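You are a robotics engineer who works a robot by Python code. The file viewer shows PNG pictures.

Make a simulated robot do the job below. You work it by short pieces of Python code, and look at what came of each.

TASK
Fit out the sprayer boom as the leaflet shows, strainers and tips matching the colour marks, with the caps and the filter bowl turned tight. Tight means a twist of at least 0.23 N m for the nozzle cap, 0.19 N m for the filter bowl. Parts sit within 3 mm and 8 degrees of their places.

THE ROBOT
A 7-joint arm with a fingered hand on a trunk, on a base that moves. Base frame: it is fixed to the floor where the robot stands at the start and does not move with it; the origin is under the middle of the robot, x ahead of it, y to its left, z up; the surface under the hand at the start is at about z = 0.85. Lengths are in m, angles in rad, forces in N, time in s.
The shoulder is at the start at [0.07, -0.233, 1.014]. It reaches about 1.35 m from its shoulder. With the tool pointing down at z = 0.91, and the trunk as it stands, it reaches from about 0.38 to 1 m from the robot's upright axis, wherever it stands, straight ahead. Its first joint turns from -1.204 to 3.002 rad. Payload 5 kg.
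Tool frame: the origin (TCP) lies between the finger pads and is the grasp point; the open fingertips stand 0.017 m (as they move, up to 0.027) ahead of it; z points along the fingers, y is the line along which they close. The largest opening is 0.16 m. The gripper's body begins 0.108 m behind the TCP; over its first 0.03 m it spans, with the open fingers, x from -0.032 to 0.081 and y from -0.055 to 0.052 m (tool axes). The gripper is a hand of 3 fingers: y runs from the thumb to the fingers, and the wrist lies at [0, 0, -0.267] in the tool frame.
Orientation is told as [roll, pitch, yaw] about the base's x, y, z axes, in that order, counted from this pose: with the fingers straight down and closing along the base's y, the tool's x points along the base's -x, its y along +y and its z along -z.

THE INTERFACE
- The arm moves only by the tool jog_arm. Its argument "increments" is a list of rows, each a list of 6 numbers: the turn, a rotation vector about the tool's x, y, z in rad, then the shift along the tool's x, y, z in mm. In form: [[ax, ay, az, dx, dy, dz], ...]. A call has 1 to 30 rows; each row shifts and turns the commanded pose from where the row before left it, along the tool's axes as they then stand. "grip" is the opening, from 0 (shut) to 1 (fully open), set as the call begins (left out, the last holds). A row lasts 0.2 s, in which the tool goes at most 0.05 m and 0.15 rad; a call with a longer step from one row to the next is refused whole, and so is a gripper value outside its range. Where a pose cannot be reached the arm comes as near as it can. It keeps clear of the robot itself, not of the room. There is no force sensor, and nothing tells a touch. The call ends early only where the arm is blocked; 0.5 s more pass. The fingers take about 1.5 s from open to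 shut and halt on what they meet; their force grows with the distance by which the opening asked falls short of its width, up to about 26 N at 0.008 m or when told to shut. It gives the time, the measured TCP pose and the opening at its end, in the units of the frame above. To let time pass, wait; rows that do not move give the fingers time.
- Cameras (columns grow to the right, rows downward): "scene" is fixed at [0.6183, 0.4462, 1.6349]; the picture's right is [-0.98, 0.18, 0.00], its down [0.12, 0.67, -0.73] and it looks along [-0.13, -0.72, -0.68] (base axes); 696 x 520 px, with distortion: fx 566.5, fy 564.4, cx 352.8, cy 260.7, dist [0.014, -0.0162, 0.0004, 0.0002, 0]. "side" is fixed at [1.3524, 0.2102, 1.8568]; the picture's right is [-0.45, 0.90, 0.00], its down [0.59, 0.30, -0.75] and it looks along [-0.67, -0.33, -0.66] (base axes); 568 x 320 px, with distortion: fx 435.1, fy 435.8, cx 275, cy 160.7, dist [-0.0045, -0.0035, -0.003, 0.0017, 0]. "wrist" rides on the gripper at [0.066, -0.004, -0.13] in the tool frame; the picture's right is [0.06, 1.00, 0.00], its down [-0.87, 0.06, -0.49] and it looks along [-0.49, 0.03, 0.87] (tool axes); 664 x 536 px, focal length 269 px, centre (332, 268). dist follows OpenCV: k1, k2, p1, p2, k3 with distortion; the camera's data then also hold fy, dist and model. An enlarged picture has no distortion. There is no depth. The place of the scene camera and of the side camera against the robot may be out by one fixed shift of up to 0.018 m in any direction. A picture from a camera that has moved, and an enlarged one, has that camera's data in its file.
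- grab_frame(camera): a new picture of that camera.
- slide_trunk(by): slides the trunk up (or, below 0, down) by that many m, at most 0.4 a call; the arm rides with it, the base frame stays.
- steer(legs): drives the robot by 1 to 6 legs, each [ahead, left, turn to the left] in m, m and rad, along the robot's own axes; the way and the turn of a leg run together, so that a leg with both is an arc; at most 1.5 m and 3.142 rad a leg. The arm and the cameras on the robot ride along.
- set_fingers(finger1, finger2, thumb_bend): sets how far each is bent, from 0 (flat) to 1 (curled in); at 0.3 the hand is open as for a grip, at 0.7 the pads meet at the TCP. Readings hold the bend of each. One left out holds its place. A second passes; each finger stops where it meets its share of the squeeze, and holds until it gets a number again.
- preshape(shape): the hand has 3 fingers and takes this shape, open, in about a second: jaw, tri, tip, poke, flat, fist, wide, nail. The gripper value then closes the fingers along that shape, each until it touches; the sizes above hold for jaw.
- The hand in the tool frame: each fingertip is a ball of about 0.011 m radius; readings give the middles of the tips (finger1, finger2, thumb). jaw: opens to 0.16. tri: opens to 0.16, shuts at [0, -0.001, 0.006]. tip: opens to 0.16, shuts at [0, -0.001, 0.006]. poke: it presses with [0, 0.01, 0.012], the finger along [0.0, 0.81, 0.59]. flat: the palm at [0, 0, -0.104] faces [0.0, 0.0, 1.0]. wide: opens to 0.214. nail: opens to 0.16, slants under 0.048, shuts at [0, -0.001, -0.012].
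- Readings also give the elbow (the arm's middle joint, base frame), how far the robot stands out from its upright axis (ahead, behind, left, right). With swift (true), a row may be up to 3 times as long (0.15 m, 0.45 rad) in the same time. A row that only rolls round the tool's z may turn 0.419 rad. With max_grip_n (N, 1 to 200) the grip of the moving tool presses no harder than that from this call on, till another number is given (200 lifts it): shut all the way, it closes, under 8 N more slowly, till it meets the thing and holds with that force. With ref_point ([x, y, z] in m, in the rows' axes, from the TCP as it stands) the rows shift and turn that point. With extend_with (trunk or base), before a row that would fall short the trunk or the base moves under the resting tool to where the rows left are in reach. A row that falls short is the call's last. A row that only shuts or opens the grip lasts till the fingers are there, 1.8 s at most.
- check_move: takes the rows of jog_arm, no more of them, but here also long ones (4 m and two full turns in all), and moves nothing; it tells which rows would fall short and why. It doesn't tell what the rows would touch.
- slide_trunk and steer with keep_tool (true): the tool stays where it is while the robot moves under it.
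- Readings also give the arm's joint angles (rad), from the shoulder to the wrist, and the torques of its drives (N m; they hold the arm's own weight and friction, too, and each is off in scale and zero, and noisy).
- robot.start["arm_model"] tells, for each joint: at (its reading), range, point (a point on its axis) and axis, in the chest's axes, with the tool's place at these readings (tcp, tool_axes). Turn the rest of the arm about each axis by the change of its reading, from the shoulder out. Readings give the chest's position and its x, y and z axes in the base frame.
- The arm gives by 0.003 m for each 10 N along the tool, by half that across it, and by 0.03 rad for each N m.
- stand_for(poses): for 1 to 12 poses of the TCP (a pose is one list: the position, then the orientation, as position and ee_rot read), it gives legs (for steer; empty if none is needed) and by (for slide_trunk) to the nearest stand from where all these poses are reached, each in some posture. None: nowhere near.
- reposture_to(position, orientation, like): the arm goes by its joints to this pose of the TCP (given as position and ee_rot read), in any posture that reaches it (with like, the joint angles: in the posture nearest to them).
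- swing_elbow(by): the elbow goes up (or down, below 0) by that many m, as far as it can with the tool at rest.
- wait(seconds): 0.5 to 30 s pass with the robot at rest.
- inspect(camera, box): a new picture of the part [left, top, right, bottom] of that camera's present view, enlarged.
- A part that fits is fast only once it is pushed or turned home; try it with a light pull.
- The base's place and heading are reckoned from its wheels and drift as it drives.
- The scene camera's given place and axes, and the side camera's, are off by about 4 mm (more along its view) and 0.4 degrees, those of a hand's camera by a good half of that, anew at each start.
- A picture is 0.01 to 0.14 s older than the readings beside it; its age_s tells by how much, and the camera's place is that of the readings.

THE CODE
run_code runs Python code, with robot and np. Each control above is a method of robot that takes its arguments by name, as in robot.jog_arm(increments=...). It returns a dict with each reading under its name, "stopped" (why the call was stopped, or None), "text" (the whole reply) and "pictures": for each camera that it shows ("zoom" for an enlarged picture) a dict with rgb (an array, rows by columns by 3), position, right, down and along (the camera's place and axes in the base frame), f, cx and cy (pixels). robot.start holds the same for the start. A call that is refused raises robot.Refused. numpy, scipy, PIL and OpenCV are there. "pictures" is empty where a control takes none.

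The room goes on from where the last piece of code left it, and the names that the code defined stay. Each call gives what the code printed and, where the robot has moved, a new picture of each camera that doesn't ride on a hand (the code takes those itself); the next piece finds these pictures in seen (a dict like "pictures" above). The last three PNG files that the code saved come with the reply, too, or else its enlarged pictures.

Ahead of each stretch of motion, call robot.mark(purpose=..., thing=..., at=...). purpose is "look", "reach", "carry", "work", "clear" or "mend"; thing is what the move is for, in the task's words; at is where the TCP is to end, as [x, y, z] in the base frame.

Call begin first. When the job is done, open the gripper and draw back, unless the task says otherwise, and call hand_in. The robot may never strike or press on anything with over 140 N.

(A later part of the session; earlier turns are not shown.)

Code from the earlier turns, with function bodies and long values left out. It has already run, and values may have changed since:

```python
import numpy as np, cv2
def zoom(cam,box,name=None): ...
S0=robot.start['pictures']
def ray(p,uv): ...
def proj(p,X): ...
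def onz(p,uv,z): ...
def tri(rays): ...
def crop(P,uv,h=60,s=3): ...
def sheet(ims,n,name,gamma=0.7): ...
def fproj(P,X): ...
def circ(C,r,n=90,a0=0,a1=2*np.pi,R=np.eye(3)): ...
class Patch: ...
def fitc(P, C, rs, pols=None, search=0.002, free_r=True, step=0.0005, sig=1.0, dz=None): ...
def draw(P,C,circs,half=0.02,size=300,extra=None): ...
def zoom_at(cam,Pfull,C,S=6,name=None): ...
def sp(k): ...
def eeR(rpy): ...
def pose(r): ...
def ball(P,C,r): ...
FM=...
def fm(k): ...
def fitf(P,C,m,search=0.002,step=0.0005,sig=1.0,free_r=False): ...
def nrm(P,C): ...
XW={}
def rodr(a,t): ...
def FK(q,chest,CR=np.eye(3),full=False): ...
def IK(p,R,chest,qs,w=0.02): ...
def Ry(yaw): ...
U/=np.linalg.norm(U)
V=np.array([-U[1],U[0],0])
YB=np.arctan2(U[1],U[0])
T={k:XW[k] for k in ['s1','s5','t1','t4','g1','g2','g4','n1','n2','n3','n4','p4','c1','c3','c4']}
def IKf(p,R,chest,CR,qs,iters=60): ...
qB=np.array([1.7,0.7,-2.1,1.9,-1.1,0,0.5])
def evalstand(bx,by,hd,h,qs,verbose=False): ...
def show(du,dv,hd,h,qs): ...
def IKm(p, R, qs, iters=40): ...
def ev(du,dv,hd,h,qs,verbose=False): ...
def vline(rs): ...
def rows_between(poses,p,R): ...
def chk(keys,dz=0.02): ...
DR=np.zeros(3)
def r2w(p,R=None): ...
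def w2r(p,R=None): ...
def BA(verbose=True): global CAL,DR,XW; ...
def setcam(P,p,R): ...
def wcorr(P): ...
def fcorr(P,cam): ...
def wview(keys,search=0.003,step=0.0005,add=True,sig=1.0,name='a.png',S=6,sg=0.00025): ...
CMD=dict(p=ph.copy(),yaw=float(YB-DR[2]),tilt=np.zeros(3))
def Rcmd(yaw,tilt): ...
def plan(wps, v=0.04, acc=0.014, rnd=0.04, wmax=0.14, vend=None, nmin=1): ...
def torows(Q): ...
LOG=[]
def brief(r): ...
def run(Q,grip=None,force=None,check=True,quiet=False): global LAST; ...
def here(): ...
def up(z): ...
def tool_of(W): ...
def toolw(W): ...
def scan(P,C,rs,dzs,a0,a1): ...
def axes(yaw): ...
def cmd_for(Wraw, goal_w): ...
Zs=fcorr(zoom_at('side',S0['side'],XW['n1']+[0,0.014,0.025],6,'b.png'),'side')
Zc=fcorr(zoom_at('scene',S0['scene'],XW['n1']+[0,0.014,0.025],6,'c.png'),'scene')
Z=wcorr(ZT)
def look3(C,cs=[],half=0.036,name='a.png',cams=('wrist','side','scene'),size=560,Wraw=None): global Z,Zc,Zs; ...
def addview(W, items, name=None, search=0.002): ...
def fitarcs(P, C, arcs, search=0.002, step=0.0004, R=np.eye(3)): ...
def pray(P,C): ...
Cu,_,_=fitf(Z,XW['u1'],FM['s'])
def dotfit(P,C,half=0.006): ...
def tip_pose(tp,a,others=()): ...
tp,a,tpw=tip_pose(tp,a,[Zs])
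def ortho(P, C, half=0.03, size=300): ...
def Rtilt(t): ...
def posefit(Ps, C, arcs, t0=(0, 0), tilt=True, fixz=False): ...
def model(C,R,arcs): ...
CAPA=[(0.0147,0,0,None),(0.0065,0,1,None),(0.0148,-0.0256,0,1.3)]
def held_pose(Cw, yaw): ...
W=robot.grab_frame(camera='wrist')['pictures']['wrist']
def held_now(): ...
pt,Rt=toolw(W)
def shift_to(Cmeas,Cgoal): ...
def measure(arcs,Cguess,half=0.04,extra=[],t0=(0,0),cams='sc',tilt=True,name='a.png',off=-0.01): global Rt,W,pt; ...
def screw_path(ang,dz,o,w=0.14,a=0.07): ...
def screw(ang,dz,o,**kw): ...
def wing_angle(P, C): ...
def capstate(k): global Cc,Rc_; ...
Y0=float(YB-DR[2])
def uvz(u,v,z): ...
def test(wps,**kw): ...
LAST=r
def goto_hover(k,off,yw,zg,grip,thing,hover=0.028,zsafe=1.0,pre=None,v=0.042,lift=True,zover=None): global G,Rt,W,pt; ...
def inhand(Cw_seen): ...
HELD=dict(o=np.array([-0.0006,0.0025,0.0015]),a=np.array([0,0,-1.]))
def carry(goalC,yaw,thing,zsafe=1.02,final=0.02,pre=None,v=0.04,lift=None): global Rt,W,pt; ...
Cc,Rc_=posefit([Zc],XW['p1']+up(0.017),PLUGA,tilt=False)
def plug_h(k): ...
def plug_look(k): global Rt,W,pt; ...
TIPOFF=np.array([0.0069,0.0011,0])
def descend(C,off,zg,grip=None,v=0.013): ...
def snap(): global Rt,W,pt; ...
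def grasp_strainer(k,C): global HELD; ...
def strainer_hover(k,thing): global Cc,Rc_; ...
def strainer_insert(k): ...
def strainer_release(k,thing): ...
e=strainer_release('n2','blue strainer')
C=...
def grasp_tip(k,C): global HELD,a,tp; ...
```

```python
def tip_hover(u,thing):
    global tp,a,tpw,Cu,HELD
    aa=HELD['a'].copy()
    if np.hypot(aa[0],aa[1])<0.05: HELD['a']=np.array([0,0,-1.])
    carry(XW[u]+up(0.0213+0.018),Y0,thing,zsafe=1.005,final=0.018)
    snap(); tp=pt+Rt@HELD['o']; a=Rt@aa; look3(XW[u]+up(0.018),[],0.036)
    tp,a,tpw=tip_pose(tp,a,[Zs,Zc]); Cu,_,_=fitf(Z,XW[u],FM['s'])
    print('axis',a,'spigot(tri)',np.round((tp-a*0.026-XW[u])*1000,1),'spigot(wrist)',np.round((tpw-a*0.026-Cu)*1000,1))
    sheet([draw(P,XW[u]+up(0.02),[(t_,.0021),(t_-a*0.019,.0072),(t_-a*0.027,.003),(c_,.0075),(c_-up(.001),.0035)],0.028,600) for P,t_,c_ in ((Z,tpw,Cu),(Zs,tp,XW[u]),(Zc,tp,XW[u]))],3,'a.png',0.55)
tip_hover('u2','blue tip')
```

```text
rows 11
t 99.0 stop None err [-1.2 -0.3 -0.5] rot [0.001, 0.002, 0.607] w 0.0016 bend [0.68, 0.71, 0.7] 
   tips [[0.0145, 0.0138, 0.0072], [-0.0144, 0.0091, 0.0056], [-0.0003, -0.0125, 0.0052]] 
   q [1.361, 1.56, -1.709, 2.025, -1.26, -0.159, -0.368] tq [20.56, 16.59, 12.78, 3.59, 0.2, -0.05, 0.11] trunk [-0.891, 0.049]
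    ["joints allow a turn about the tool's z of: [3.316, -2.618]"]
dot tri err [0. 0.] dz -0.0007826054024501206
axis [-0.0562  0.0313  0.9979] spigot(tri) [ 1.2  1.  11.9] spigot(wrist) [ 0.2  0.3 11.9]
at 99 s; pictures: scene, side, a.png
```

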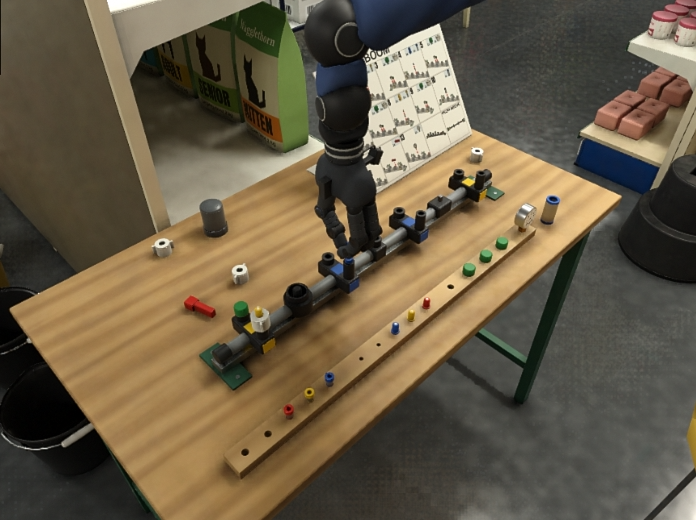

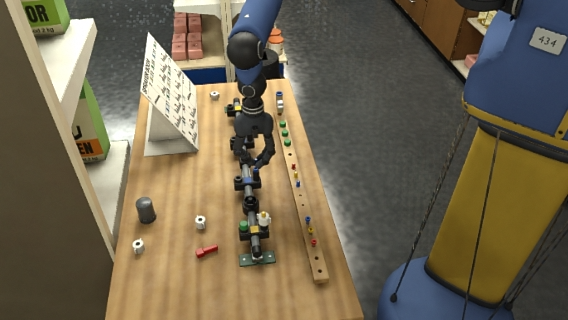

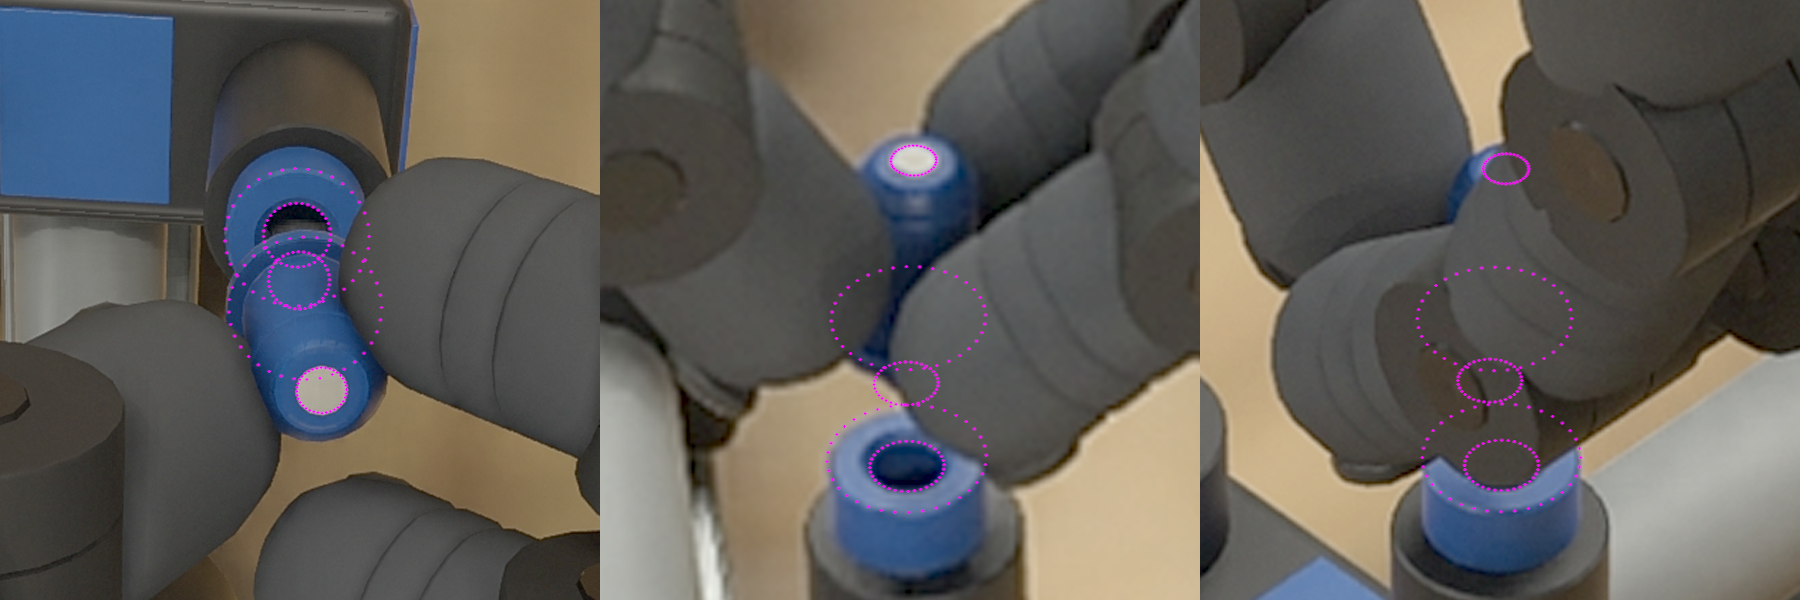

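```python
def tip_insert(u):
    d=0.3*(XW[u]-(tp-a*0.025))+0.7*(Cu-(tpw-a*0.025))
    c=CMD['p']+[d[0],d[1],0]; dz=XW[u][2]+0.0213-tp[2]
    run(plan([(c-up(0.005),Y0),(c+up(dz),Y0)],v=0.005,acc=0.004,rnd=0.002)); snap()
    tg=XW[u]+up(0.0213); look3(XW[u]+up(0.01),[(tg,.0021),(tg-up(0.019),.0072),(XW['n'+u[1]],.0104)],0.03)
    t,e=tri([ray(P,dotfit(P,tg)) for P in (Z,Zs)]); print('top vs seat',np.round((t-tg)*1000,1),round(e[0]*1000,2)); return t-tg
tip_insert('u2')
```

```text
t 100.3 stop None err [-0.4 -1.5 -0.3] rot [0.001, 0.002, 0.607] w 0.0016 bend [0.68, 0.71, 0.7] 
   tips [[0.0145, 0.0138, 0.0072], [-0.0144, 0.0091, 0.0056], [-0.0003, -0.0125, 0.0052]] 
   q [1.337, 1.552, -1.721, 2.009, -1.223, -0.171, -0.38] tq [20.38, 18.54, 13.09, 3.24, 0.25, -0.08, 0.07] trunk [-0.891, 0.049]
    ["joints allow a turn about the tool's z of: [3.316, -2.618]"]
top vs seat [-1.5  0.4  0. ] 0.18
at 100 s; pictures: scene, side, a.png
```

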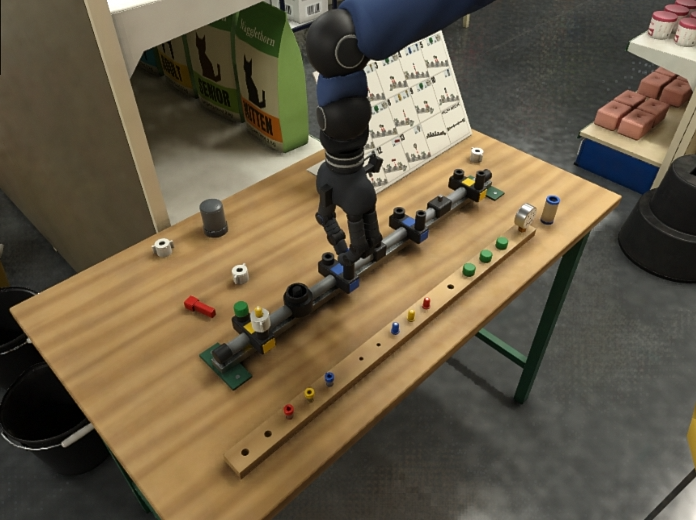

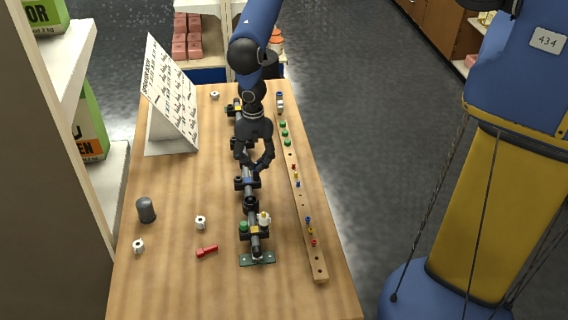

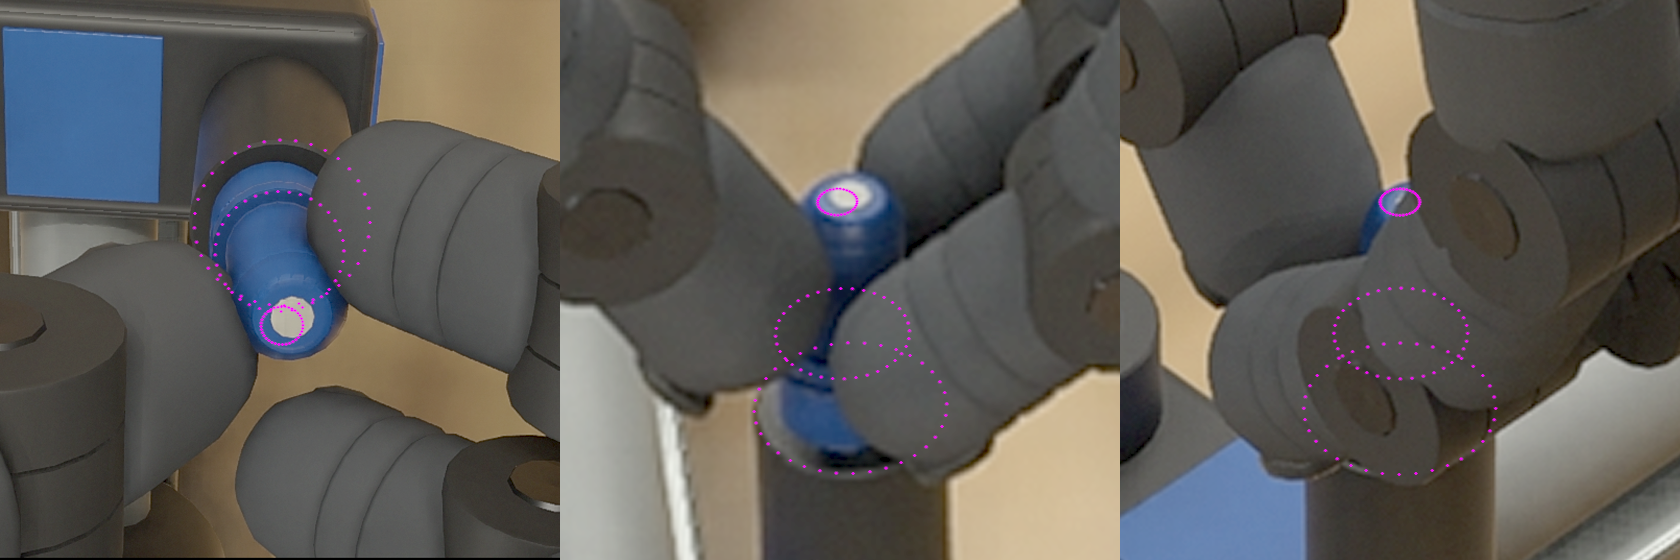

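```python
def tip_release(u,thing):
    robot.mark(purpose='clear',thing=thing,at=list(map(float,CMD['p']+up(0.04))))
    run(here(),grip=0.2); snap()
    tg=XW[u]+up(0.0213); look3(XW[u]+up(0.01),[(tg,.0021),(tg-up(0.019),.0072),(XW['n'+u[1]],.0104)],0.03,'b.png')
    t,e=tri([ray(P,dotfit(P,tg)) for P in (Z,Zs)]); print('top vs seat',np.round((t-tg)*1000,1),'vs nozzle',np.round((t-XW['n'+u[1]])*1000,1),round(e[0]*1000,2)); return t-tg
tip_release('u2','blue tip')
Pa=fcorr(zoom('scene',[70,60,270,280],'a.png'),'scene'); Pb=fcorr(zoom('side',[20,100,180,290],'c.png'),'side')
```

```text
t 101.7 stop None err [-0.2 -1.5 -0. ] rot [-0.001, 0.002, 0.607] w 0.0306 bend [0.62, 0.62, 0.62] 
   tips [[0.0142, 0.0271, 0.0067], [-0.0154, 0.026, 0.0062], [-0.0007, -0.0282, 0.0049]] 
   q [1.337, 1.552, -1.721, 2.009, -1.223, -0.171, -0.38] tq [19.84, 17.08, 12.58, 3.04, 0.14, 0.0, 0.3] trunk [-0.891, 0.049]
    ["joints allow a turn about the tool's z of: [3.316, -2.618]"]
top vs seat [-0.4  0.1 -0.5] vs nozzle [-0.7 -0.7 28.8] 0.23
at 102 s; pictures: scene, side, b.png, a.png, c.png
```

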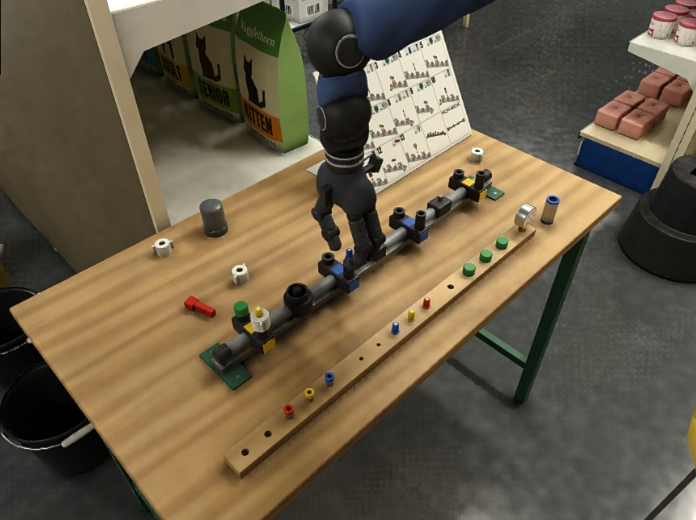

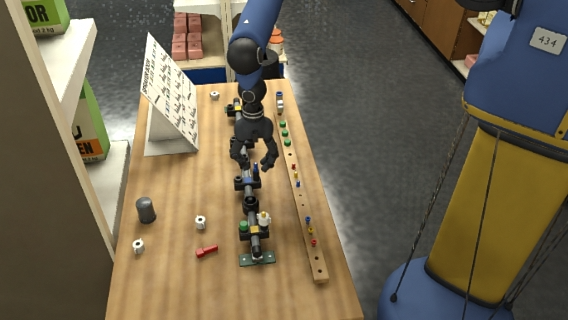

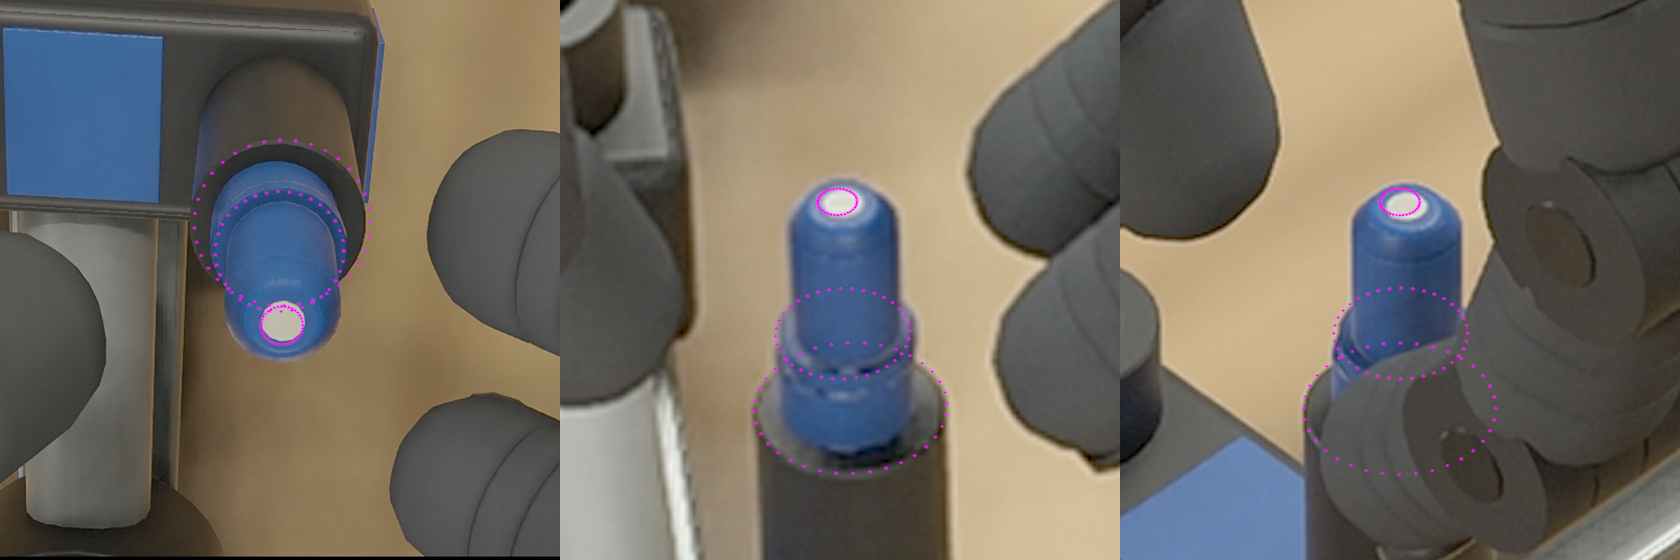

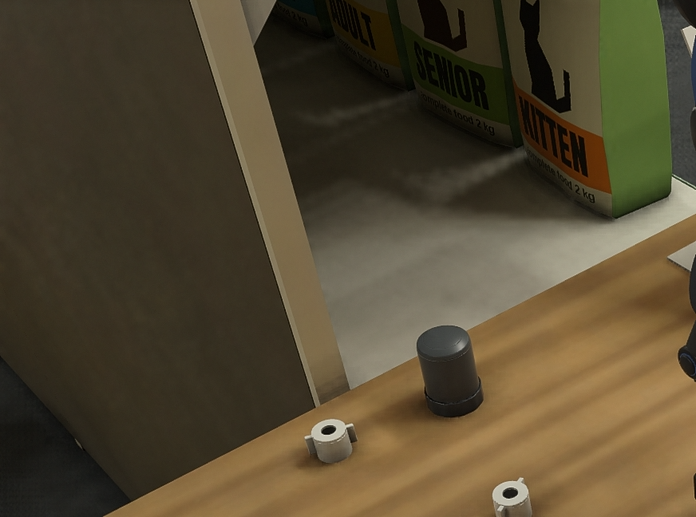

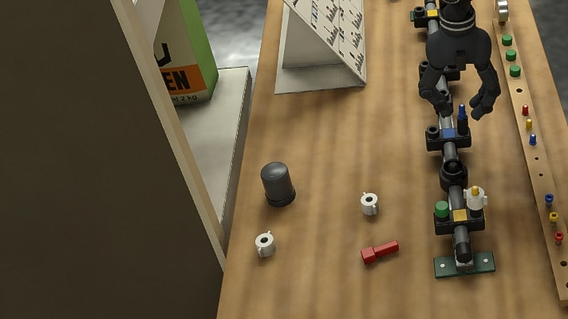

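```python
for ua,ub in (([(197,0),(320,403)],[(128,0),(225,268)]),([(240,0),(350,388)],[(135,0),(226,258)]),([(190,0),(315,407)],[(112,0),(222,275)])):
    p=vline([ray(Pa,u) for u in ua]+[ray(Pb,u) for u in ub]); print(p,p@U[:2],p@V[:2])
for uv in [(105,516),(350,389),(690,216)]: p=onz(Pa,uv,0.8508); print('table edge',p@U,p@V)
print('c3',XW['c3']@U,XW['c3']@V)
# thumb's outermost point, from the side picture with the hand at this opening
snap(); Pz=fcorr(zoom('side',[215,95,300,185],'a.png'),'side')
for y in (-0.06,-0.07,-0.08): print(y,fproj(Pz,pt+Rt@np.array([0,y,-0.045])),fproj(Pz,pt+Rt@np.array([0,-y,-0.045])))
```

```text
[ 0.8732 -0.5758] 0.39095673259771857 -0.970137678095107
[ 0.8485 -0.6002] 0.35677665950740367 -0.9761717645847003
[ 0.8814 -0.5877] 0.39090431993529084 -0.9845808386214615
table edge 0.602357136575666 -0.9507876016197075
table edge 0.3664870050859789 -0.9526263157601833
table edge -0.05710246213219917 -0.9510842331634328
c3 0.4227221053999143 -0.8853669877396478
-0.06 [[202.1484 213.6359]] [[344.6267 200.5094]]
-0.07 [[190.1484 214.7415]] [[356.3746 199.4271]]
-0.08 [[178.1287 215.8488]] [[368.1034 198.3465]]
at 102 s; pictures: a.png
```

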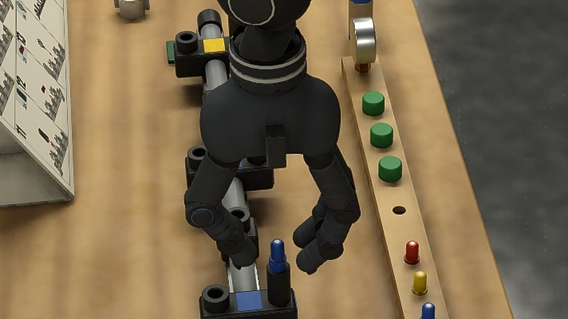

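```python
ch=np.array(LAST['chest position']); CR=np.array(LAST['chest axes']).T
qn=np.array(LAST['joint angles']); p,R,P,A=FK(qn,ch,CR,True); print('model check',p-np.array(LAST['position']))
Pf=fcorr(S0['scene'],'scene'); print([ (np.round(proj(Pf,r2w(x))),round(float(np.dot(r2w(x)-Pf['position'],Pf['along'])),2)) for x in P[3:]])
for nm,pp in (('c3',XW['c3']),('c3 up',XW['c3']+up(0.1)),('bowl',T['bowl'])):
  for qs in (qB,):
    q,e=IKm(CR.T@(w2r(pp)-ch),CR.T@Ry(np.radians(25)),qs); P=FK(q,ch,CR,True)[2]; print(nm,np.round(q,2),[(round(x@U,3),round(x@V,3),round(x[2],3)) for x in P[3:]])
```

```text
model check [0.0004 0.0029 0.0047]
[(array([ 618., -109.]), 0.76), (array([339.,  44.]), 0.76), (array([345., 112.]), 0.81), (array([345., 145.]), 0.85)]
c3 [ 1.4   0.78 -2.09  0.67 -1.05  0.4  -0.61] [(np.float64(0.265), np.float64(-0.521), np.float64(1.411)), (np.float64(0.447), np.float64(-0.861), np.float64(1.23)), (np.float64(0.421), np.float64(-0.887), np.float64(1.144)), (np.float64(0.421), np.float64(-0.887), np.float64(1.089))]
c3 up [ 1.58  0.85 -2.14  0.83 -1.14  0.37 -0.58] [(np.float64(0.229), np.float64(-0.528), np.float64(1.483)), (np.float64(0.444), np.float64(-0.862), np.float64(1.331)), (np.float64(0.421), np.float64(-0.887), np.float64(1.244)), (np.float64(0.421), np.float64(-0.887), np.float64(1.189))]
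bowl [ 1.45  1.01 -2.04  0.9  -1.06  0.29 -0.65] [(np.float64(0.141), np.float64(-0.515), np.float64(1.444)), (np.float64(0.324), np.float64(-0.852), np.float64(1.257)), (np.float64(0.304), np.float64(-0.87), np.float64(1.167)), (np.float64(0.304), np.float64(-0.87), np.float64(1.112))]
at 102 s; pictures: none, as the robot has not moved
```

```python
CAPOFF=np.array([-0.0006,0.0028,0])
C=goto_hover('c3',CAPOFF,np.radians(24),0.8730,0.24,'nozzle cap',hover=0.03,zsafe=0.995,zover=0.98)
print('wing',wing_angle(Z,C))
zoom('scene',[100,130,230,280],'b.png');
```

```text
rows 16
t 105.8 stop None err [-0.9 -0.8 -0.7] rot [0.004, -0.005, 0.427] w 0.0371 bend [0.6, 0.6, 0.61] 
   tips [[0.0146, 0.0299, 0.0067], [-0.015, 0.03, 0.0067], [-0.0009, -0.0309, 0.0041]] 
   q [1.361, 0.831, -1.789, 0.681, -1.215, 0.194, -0.728] tq [58.94, 14.2, 7.83, -4.01, 0.26, 0.17, 0.19] trunk [-0.891, 0.049]
    ["joints allow a turn about the tool's z of: [4.014, -2.618]"]
seen-model [-0.72 -0.1   0.  ] in tool [-0.86  2.72 26.12] tool-goal [-0.98 -0.28 29.92]
wing 15.5
at 106 s; pictures: scene, side, a.png, b.png
```

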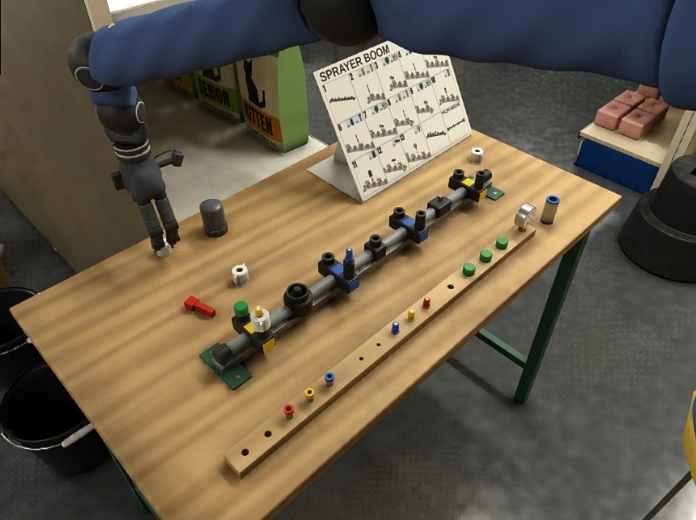

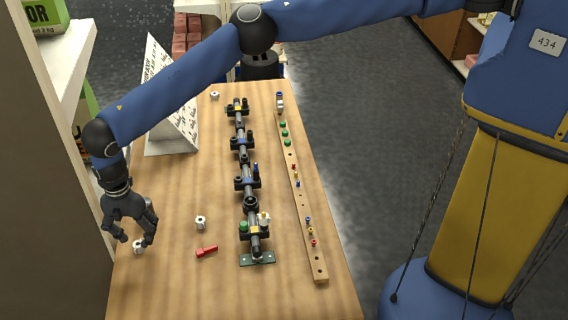

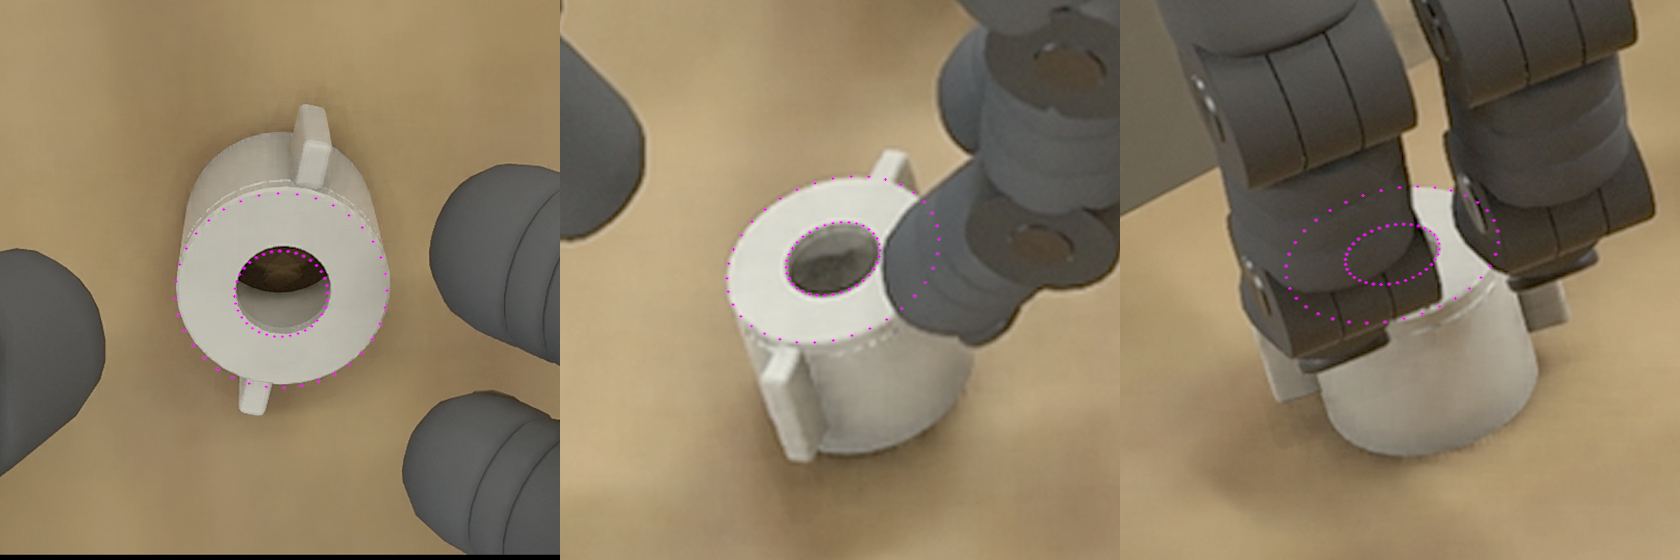

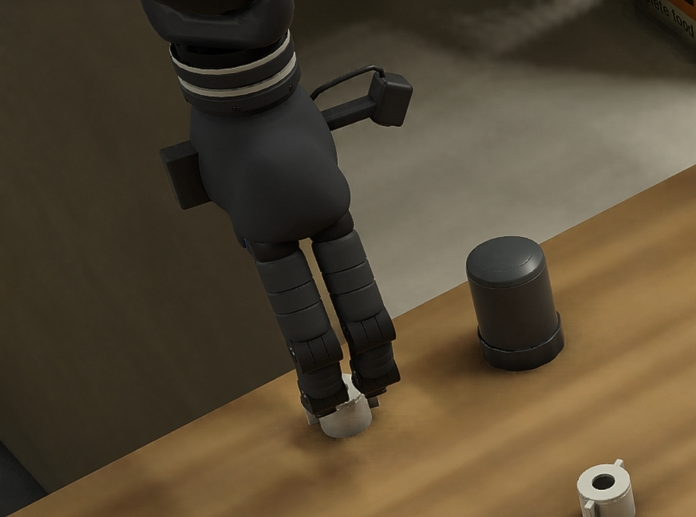

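```python
def grasp_cap(k,C):
    global HELD,Cc,Rc_
    descend(C,CAPOFF,0.8733)
    run(here(),grip=0,force=12)
    Cc,Rc_=measure(CAPA,XW[k]+up(0.0005),0.035,cams='wsc')
    Cw,_,_=fitf(Z,Cc,FM['c'],0.002)
    print('moved',np.round((Cc-XW[k])*1000,1),'axis',Rc_[:,2],'in tool',np.round(Rt.T@(Cw-pt)*1000,1),'wing-hand',wing_angle(Z,Cw)-np.degrees(CMD['yaw']))
    HELD=dict(o=Rt.T@(Cw-pt),a=Rt.T@Rc_[:,2])
grasp_cap('c3',C)
```

```text
corr [0.27 0.18] zerr -0.4
t 107.1 stop None err [1.1 0.1 0.4] rot [0.006, -0.004, 0.426] w 0.0371 bend [0.6, 0.6, 0.61] 
   tips [[0.0146, 0.0299, 0.0067], [-0.015, 0.03, 0.0067], [-0.0009, -0.0309, 0.0041]] 
   q [1.321, 0.796, -1.792, 0.616, -1.185, 0.216, -0.747] tq [60.13, 16.44, 7.28, -4.05, 0.24, 0.08, 0.19] trunk [-0.891, 0.049]
    ["joints allow a turn about the tool's z of: [4.189, -2.618]"]
t 108.4 stop None err [1.3 0.4 0.2] rot [0.006, -0.004, 0.426] w 0.0183 bend [0.65, 0.65, 0.65] 
   tips [[0.0155, 0.0196, 0.0071], [-0.0151, 0.02, 0.006], [-0.0007, -0.0218, 0.0053]] 
   q [1.321, 0.796, -1.792, 0.618, -1.185, 0.216, -0.745] tq [59.77, 16.17, 6.84, -4.12, 0.16, -0.12, 0.18] trunk [-0.891, 0.049]
    ["joints allow a turn about the tool's z of: [4.189, -2.618]"]
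moved [ 0.3 -0.3  0.1] axis [-0.0153  0.0005  0.9999] in tool [ 0.2  2.  -3.8] wing-hand -7.564536367500967
at 108 s; pictures: scene, side, a.png
```

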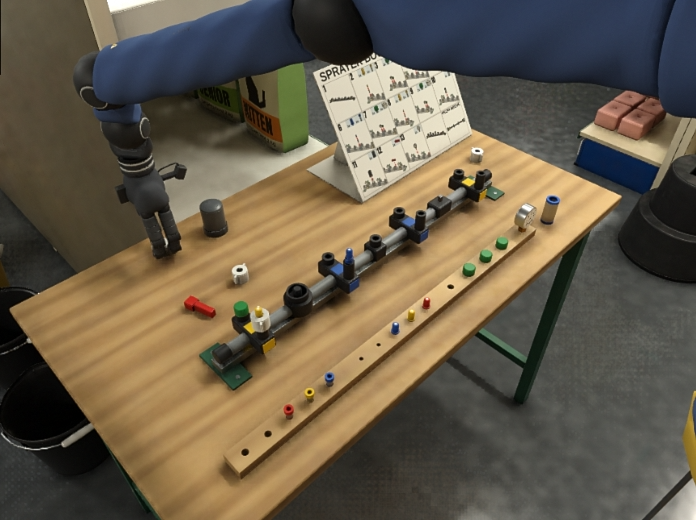

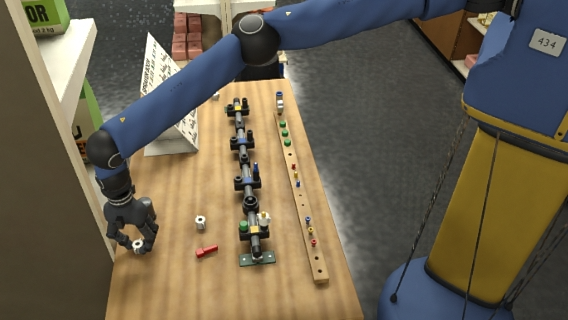

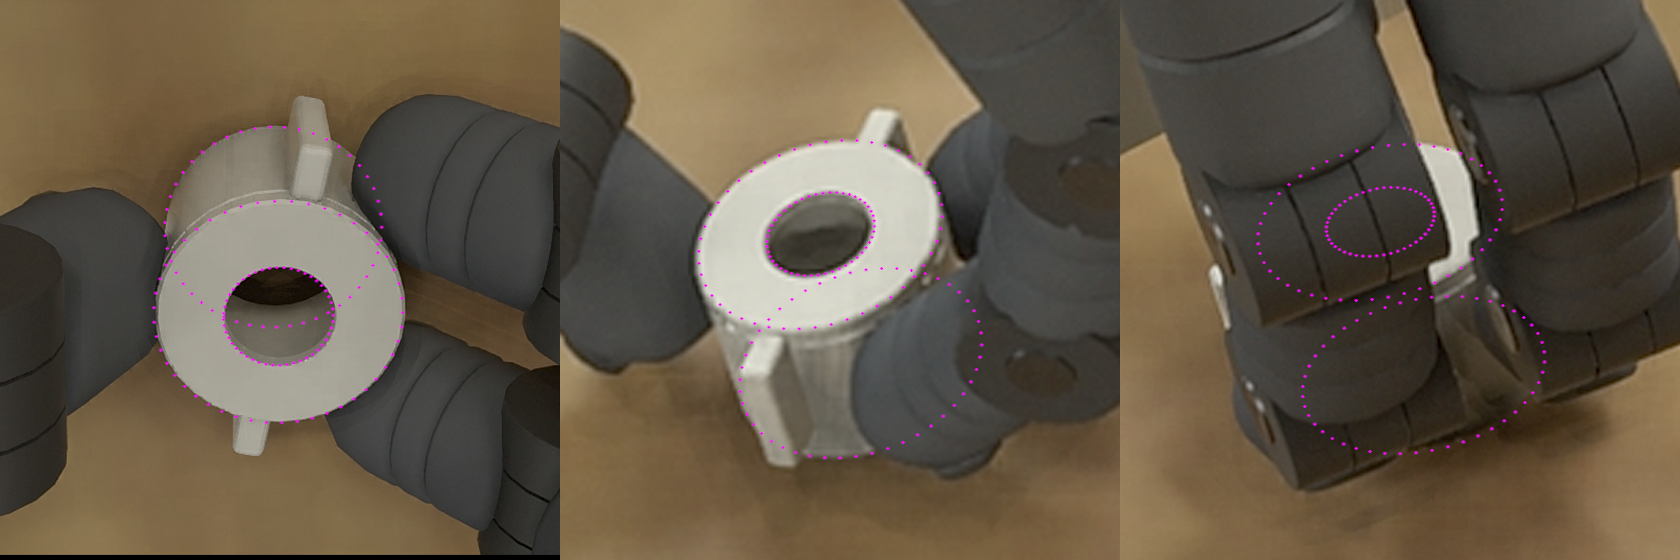

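```python
def cap_hover(k,yaw=None,pre=None):
    global Cc,Rc_,HELD
    if np.hypot(*HELD['a'][:2])<0.02: HELD['a']=np.array([0,0,-1.])
    carry(XW[k]+up(0.0355),Y0 if yaw is None else yaw,'nozzle cap',zsafe=1.03,final=0.02,pre=pre)
    snap(); Cg,t0=held_now()
    Cc,Rc_=measure(CAPA,Cg,0.036,[(XW[k],.0104)],t0=t0,cams='sc'); print('cap',np.round((Cc-XW[k])*1000,1),'axis',Rc_[:,2],'pred',np.round((held_now()[0]-XW[k])*1000,1))
cap_hover('n2')
```

```text
rows 19
t 113.2 stop None err [-0.8 -0.7 -2.6] rot [0.001, 0.0, 0.605] w 0.0187 bend [0.65, 0.66, 0.65] 
   tips [[0.0155, 0.0196, 0.0071], [-0.0153, 0.0192, 0.0056], [-0.0004, -0.0213, 0.0048]] 
   q [1.548, 1.564, -1.922, 2.014, -1.234, -0.161, -0.384] tq [19.53, 3.33, 12.54, 2.41, -0.02, 0.21, 0.14] trunk [-0.891, 0.049]
    ["joints allow a turn about the tool's z of: [3.316, -2.443]"]
cap [-0.7  0.5 35. ] axis [-0.023  -0.0123  0.9997] pred [ 0.4 -0.3 35.1]
at 113 s; pictures: scene, side, a.png
```

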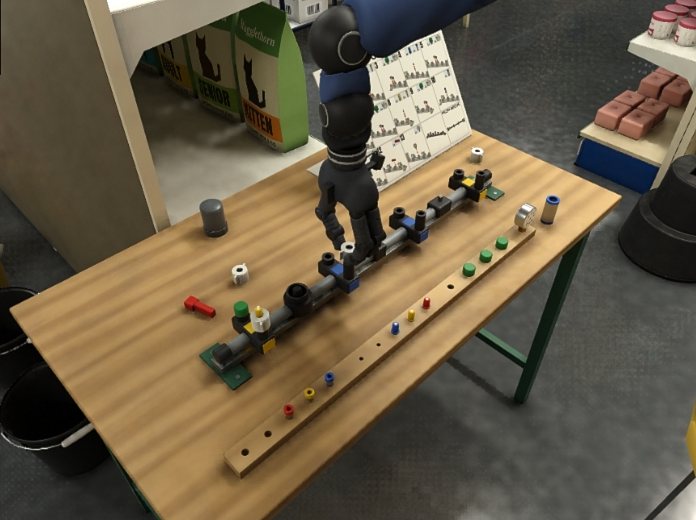

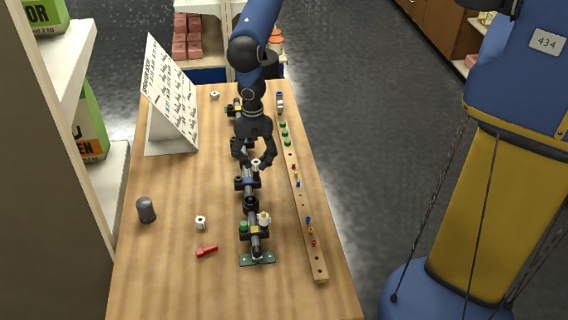

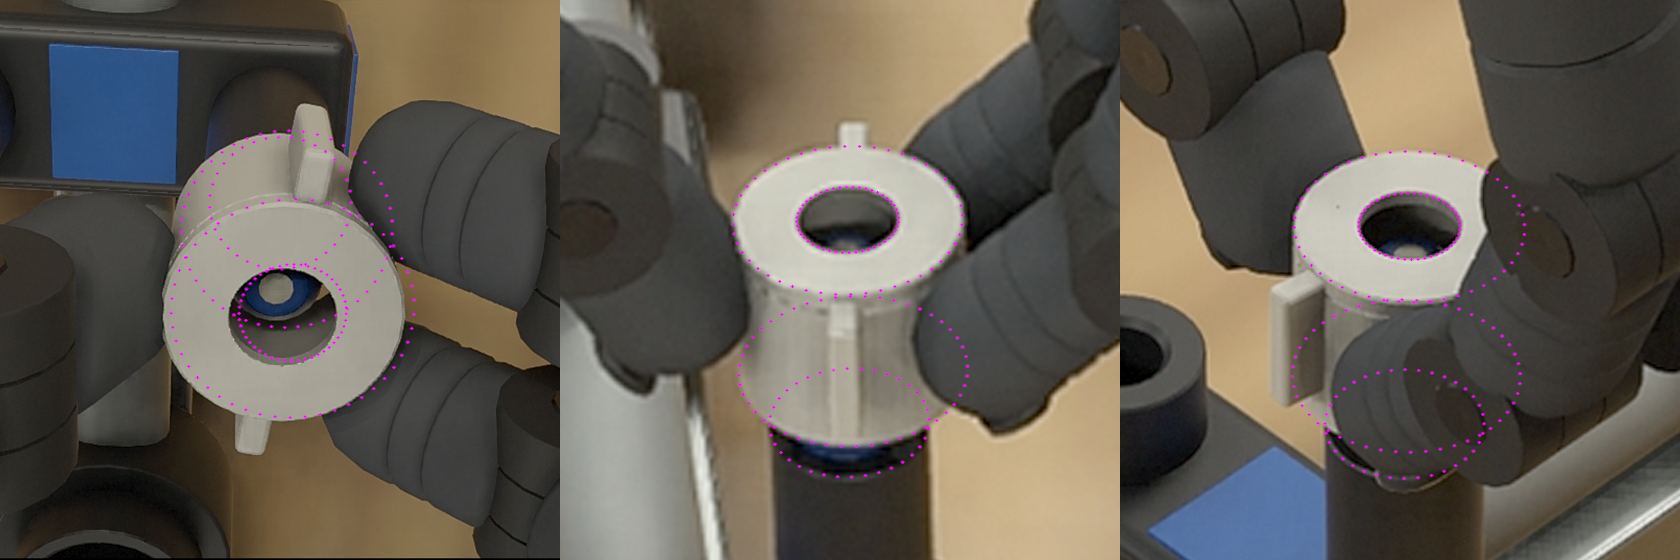

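```python
def cap_seat(k):
    global Cc,Rc_
    b=Cc-Rc_[:,2]*0.018; c=CMD['p']+np.r_[(XW[k]-b)[:2],XW[k][2]+0.0143-Cc[2]]
    run(plan([(c+up(0.016),CMD['yaw']),(c,CMD['yaw'])],v=0.006,acc=0.004,rnd=0.002))
    capstate(k)
def capstate(k):
    global Cc,Rc_
    Cc,Rc_=measure(CAPA,XW[k]+up(0.014),0.036,[(XW[k],.0104)],cams='sc',tilt=False)
    Cw,_,_=fitf(Z,Cc,FM['c'],0.002); yw=np.degrees(np.arctan2(-Rt[1,0],-Rt[0,0])); wa=wing_angle(Z,Cw)
    print('cap',np.round((Cc-XW[k])*1000,1),'in tool',np.round(Rt.T@(Cw-pt)*1000,1),'wing',wa,'side',wing_angle(Zs,Cc),'hand',round(yw,1),'cmd',round(np.degrees(CMD['yaw']+DR[2]),1),'wing-hand',round((wa-yw+90)%180-90,1))
cap_seat('n2')
```

```text
t 114.7 stop None err [-0.1 -0.8  0.6] rot [0.001, 0.0, 0.605] w 0.0187 bend [0.65, 0.66, 0.65] 
   tips [[0.0151, 0.0202, 0.006], [-0.0153, 0.0192, 0.0056], [-0.0004, -0.0213, 0.0048]] 
   q [1.511, 1.546, -1.939, 1.99, -1.18, -0.175, -0.396] tq [18.91, 6.95, 11.64, 2.55, 0.11, 0.19, 0.1] trunk [-0.891, 0.049]
    ["joints allow a turn about the tool's z of: [3.316, -2.443]"]
cap [ 0.   0.  15.8] in tool [ 0.1  2.  -4.2] wing 26.0 side 27.5 hand 34.6 cmd 34.7 wing-hand -8.6
at 115 s; pictures: scene, side, a.png
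```

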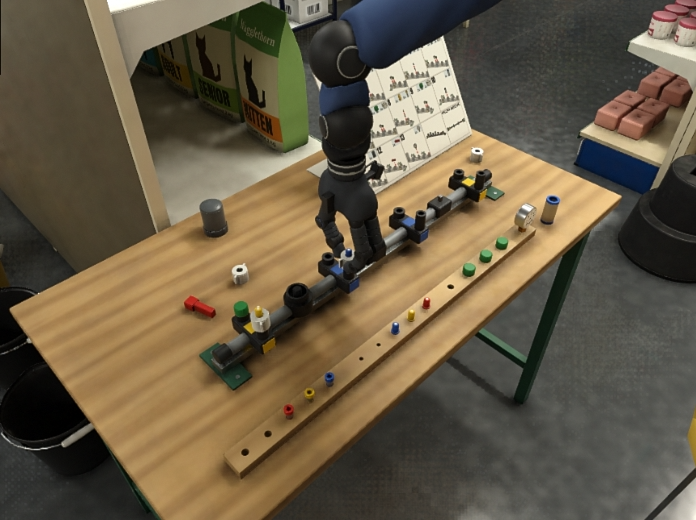

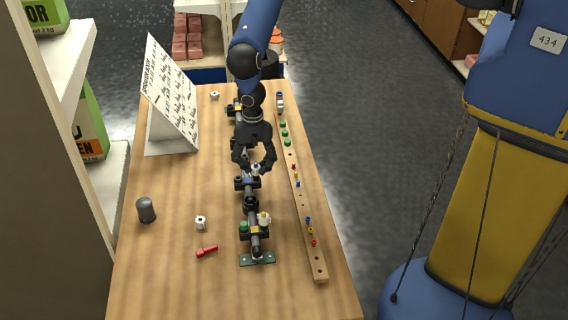

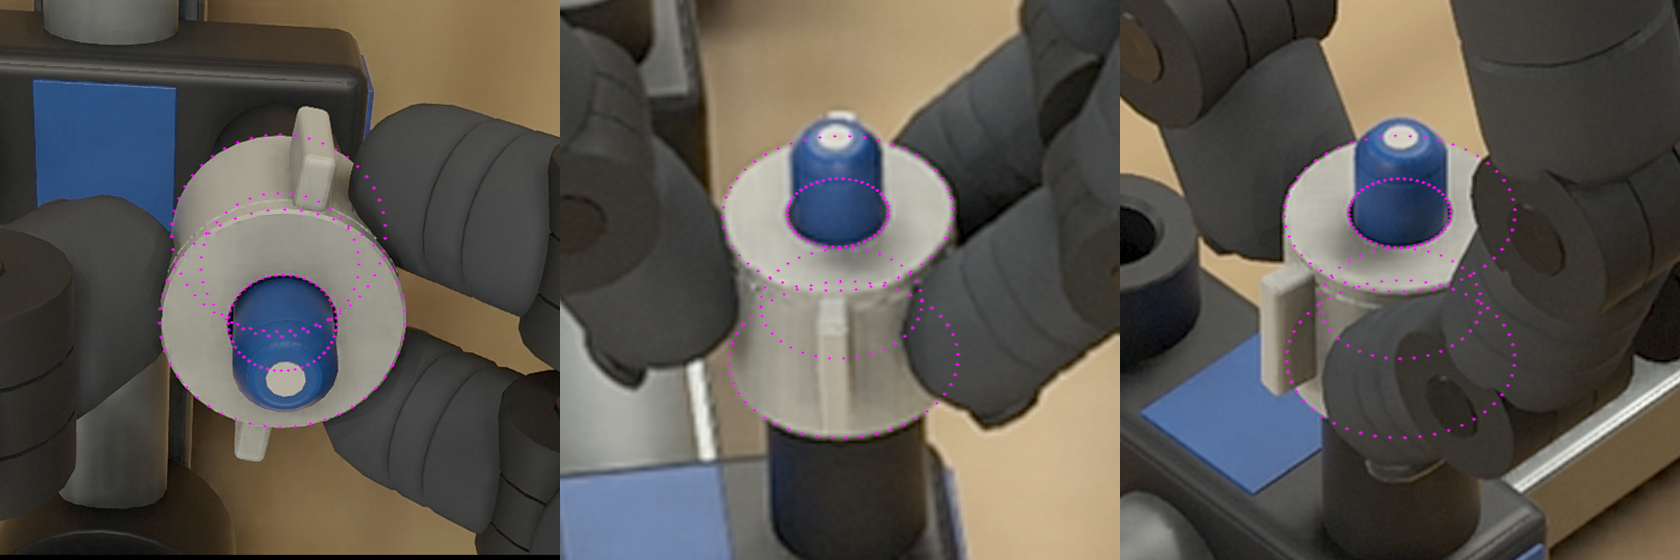

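```python
robot.mark(purpose='work',thing='nozzle cap',at=list(map(float,CMD['p']-up(0.0025))))
screw(np.radians(105),-0.0018,np.array([0.0,0.0023,-0.004]),grip=0,force=20)
capstate('n2')
```

```text
t 117.0 stop None err [-0.9  0.8  0.6] rot [-0.002, -0.003, -1.217] w 0.0187 bend [0.67, 0.66, 0.65] 
   tips [[0.0149, 0.0181, 0.0058], [-0.0155, 0.0202, 0.0059], [-0.0004, -0.0213, 0.0048]] 
   q [1.395, 1.552, -1.829, 1.998, -1.175, -0.187, 1.426] tq [21.26, 12.85, 13.28, 0.84, 1.74, -0.43, 0.41] trunk [-0.891, 0.049]
    ["joints allow a turn about the tool's z of: [1.571, -4.363]"]
cap [-0.  -0.2 13.6] in tool [-1.3  1.9 -4.2] wing 116.00000000000001 side 57.5 hand -69.8 cmd -70.3 wing-hand 5.8
at 117 s; pictures: scene, side, a.png
```

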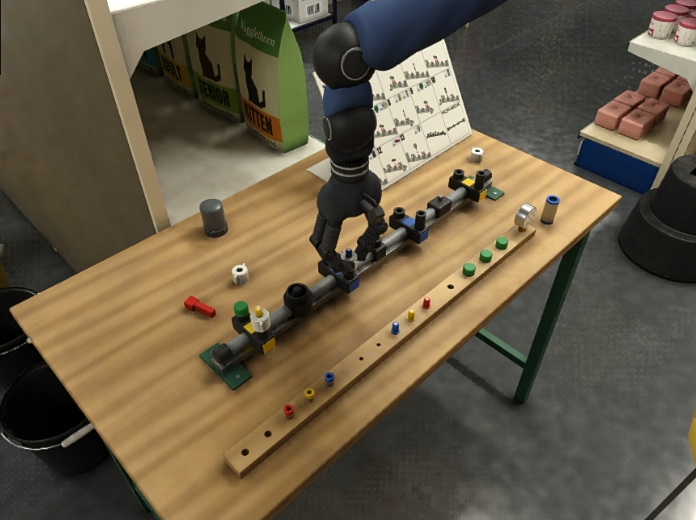

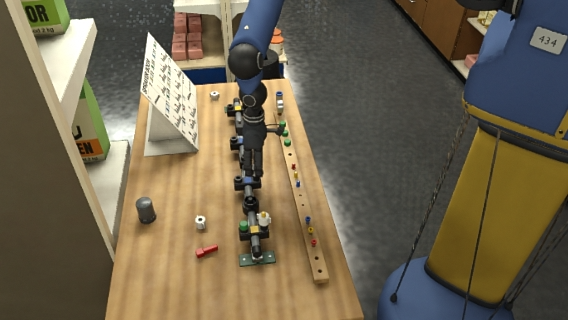

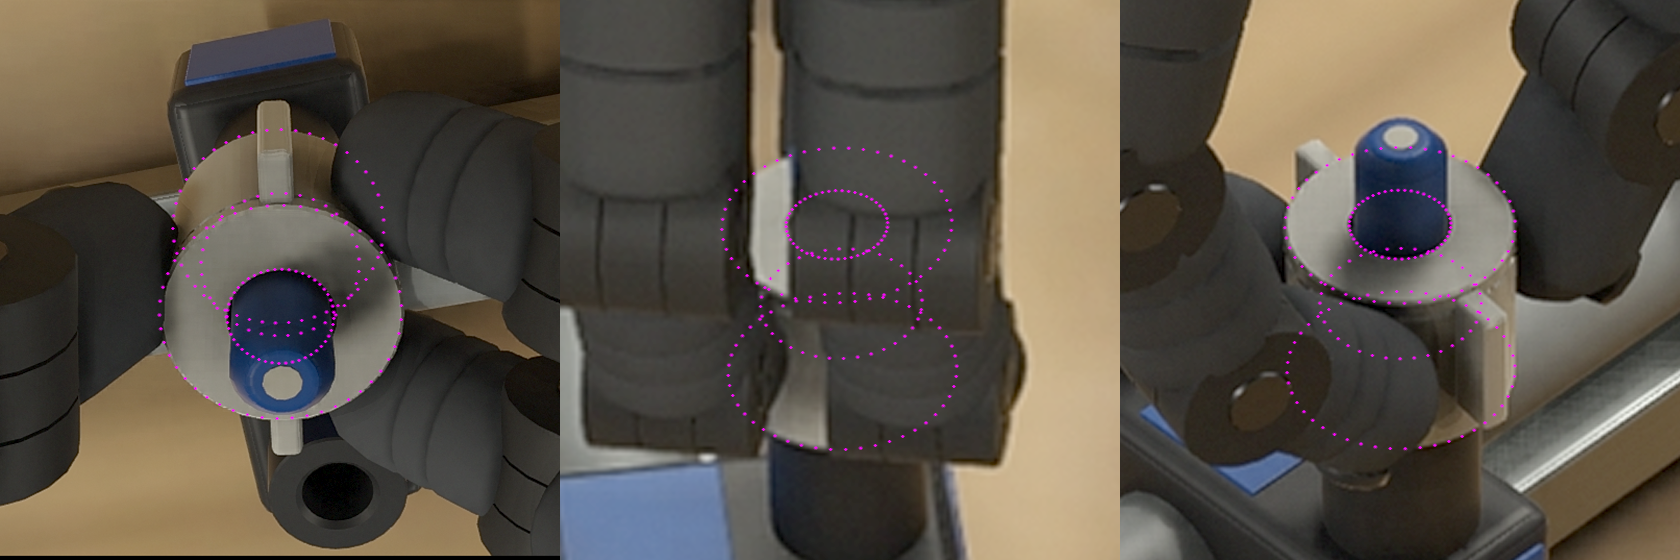

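```python
screw(np.radians(24),0.0,np.array([-0.0008,0.0022,-0.004]),grip=0,force=200)
capstate('n2')
print('baseline j7',np.mean([l[1]['joint torques'][6] for l in LOG[:45]]),np.std([l[1]['joint torques'][6] for l in LOG[:45] if l[1]['joint torques'][6]<0.4]))
```

```text
t 118.2 stop None err [-0.1  3.2 -0.4] rot [0.004, 0.002, -1.63] w 0.0177 bend [0.69, 0.65, 0.65] 
   tips [[0.0154, 0.0131, 0.0046], [-0.015, 0.0201, 0.0056], [-0.0004, -0.0205, 0.0038]] 
   q [1.368, 1.553, -1.805, 2.004, -1.168, -0.187, 1.84] tq [22.94, 20.56, 15.6, -5.92, 0.19, -4.42, 0.73] trunk [-0.891, 0.049]
    ["joints allow a turn about the tool's z of: [1.047, -4.712]"]
cap [-0.  -0.1 13.8] in tool [-4.3  2.1 -4.7] wing 115.49999999999999 side 119.0 hand -93.4 cmd -94.3 wing-hand 28.9
baseline j7 0.166 0.055552726052830445
at 118 s; pictures: scene, side, a.png
```

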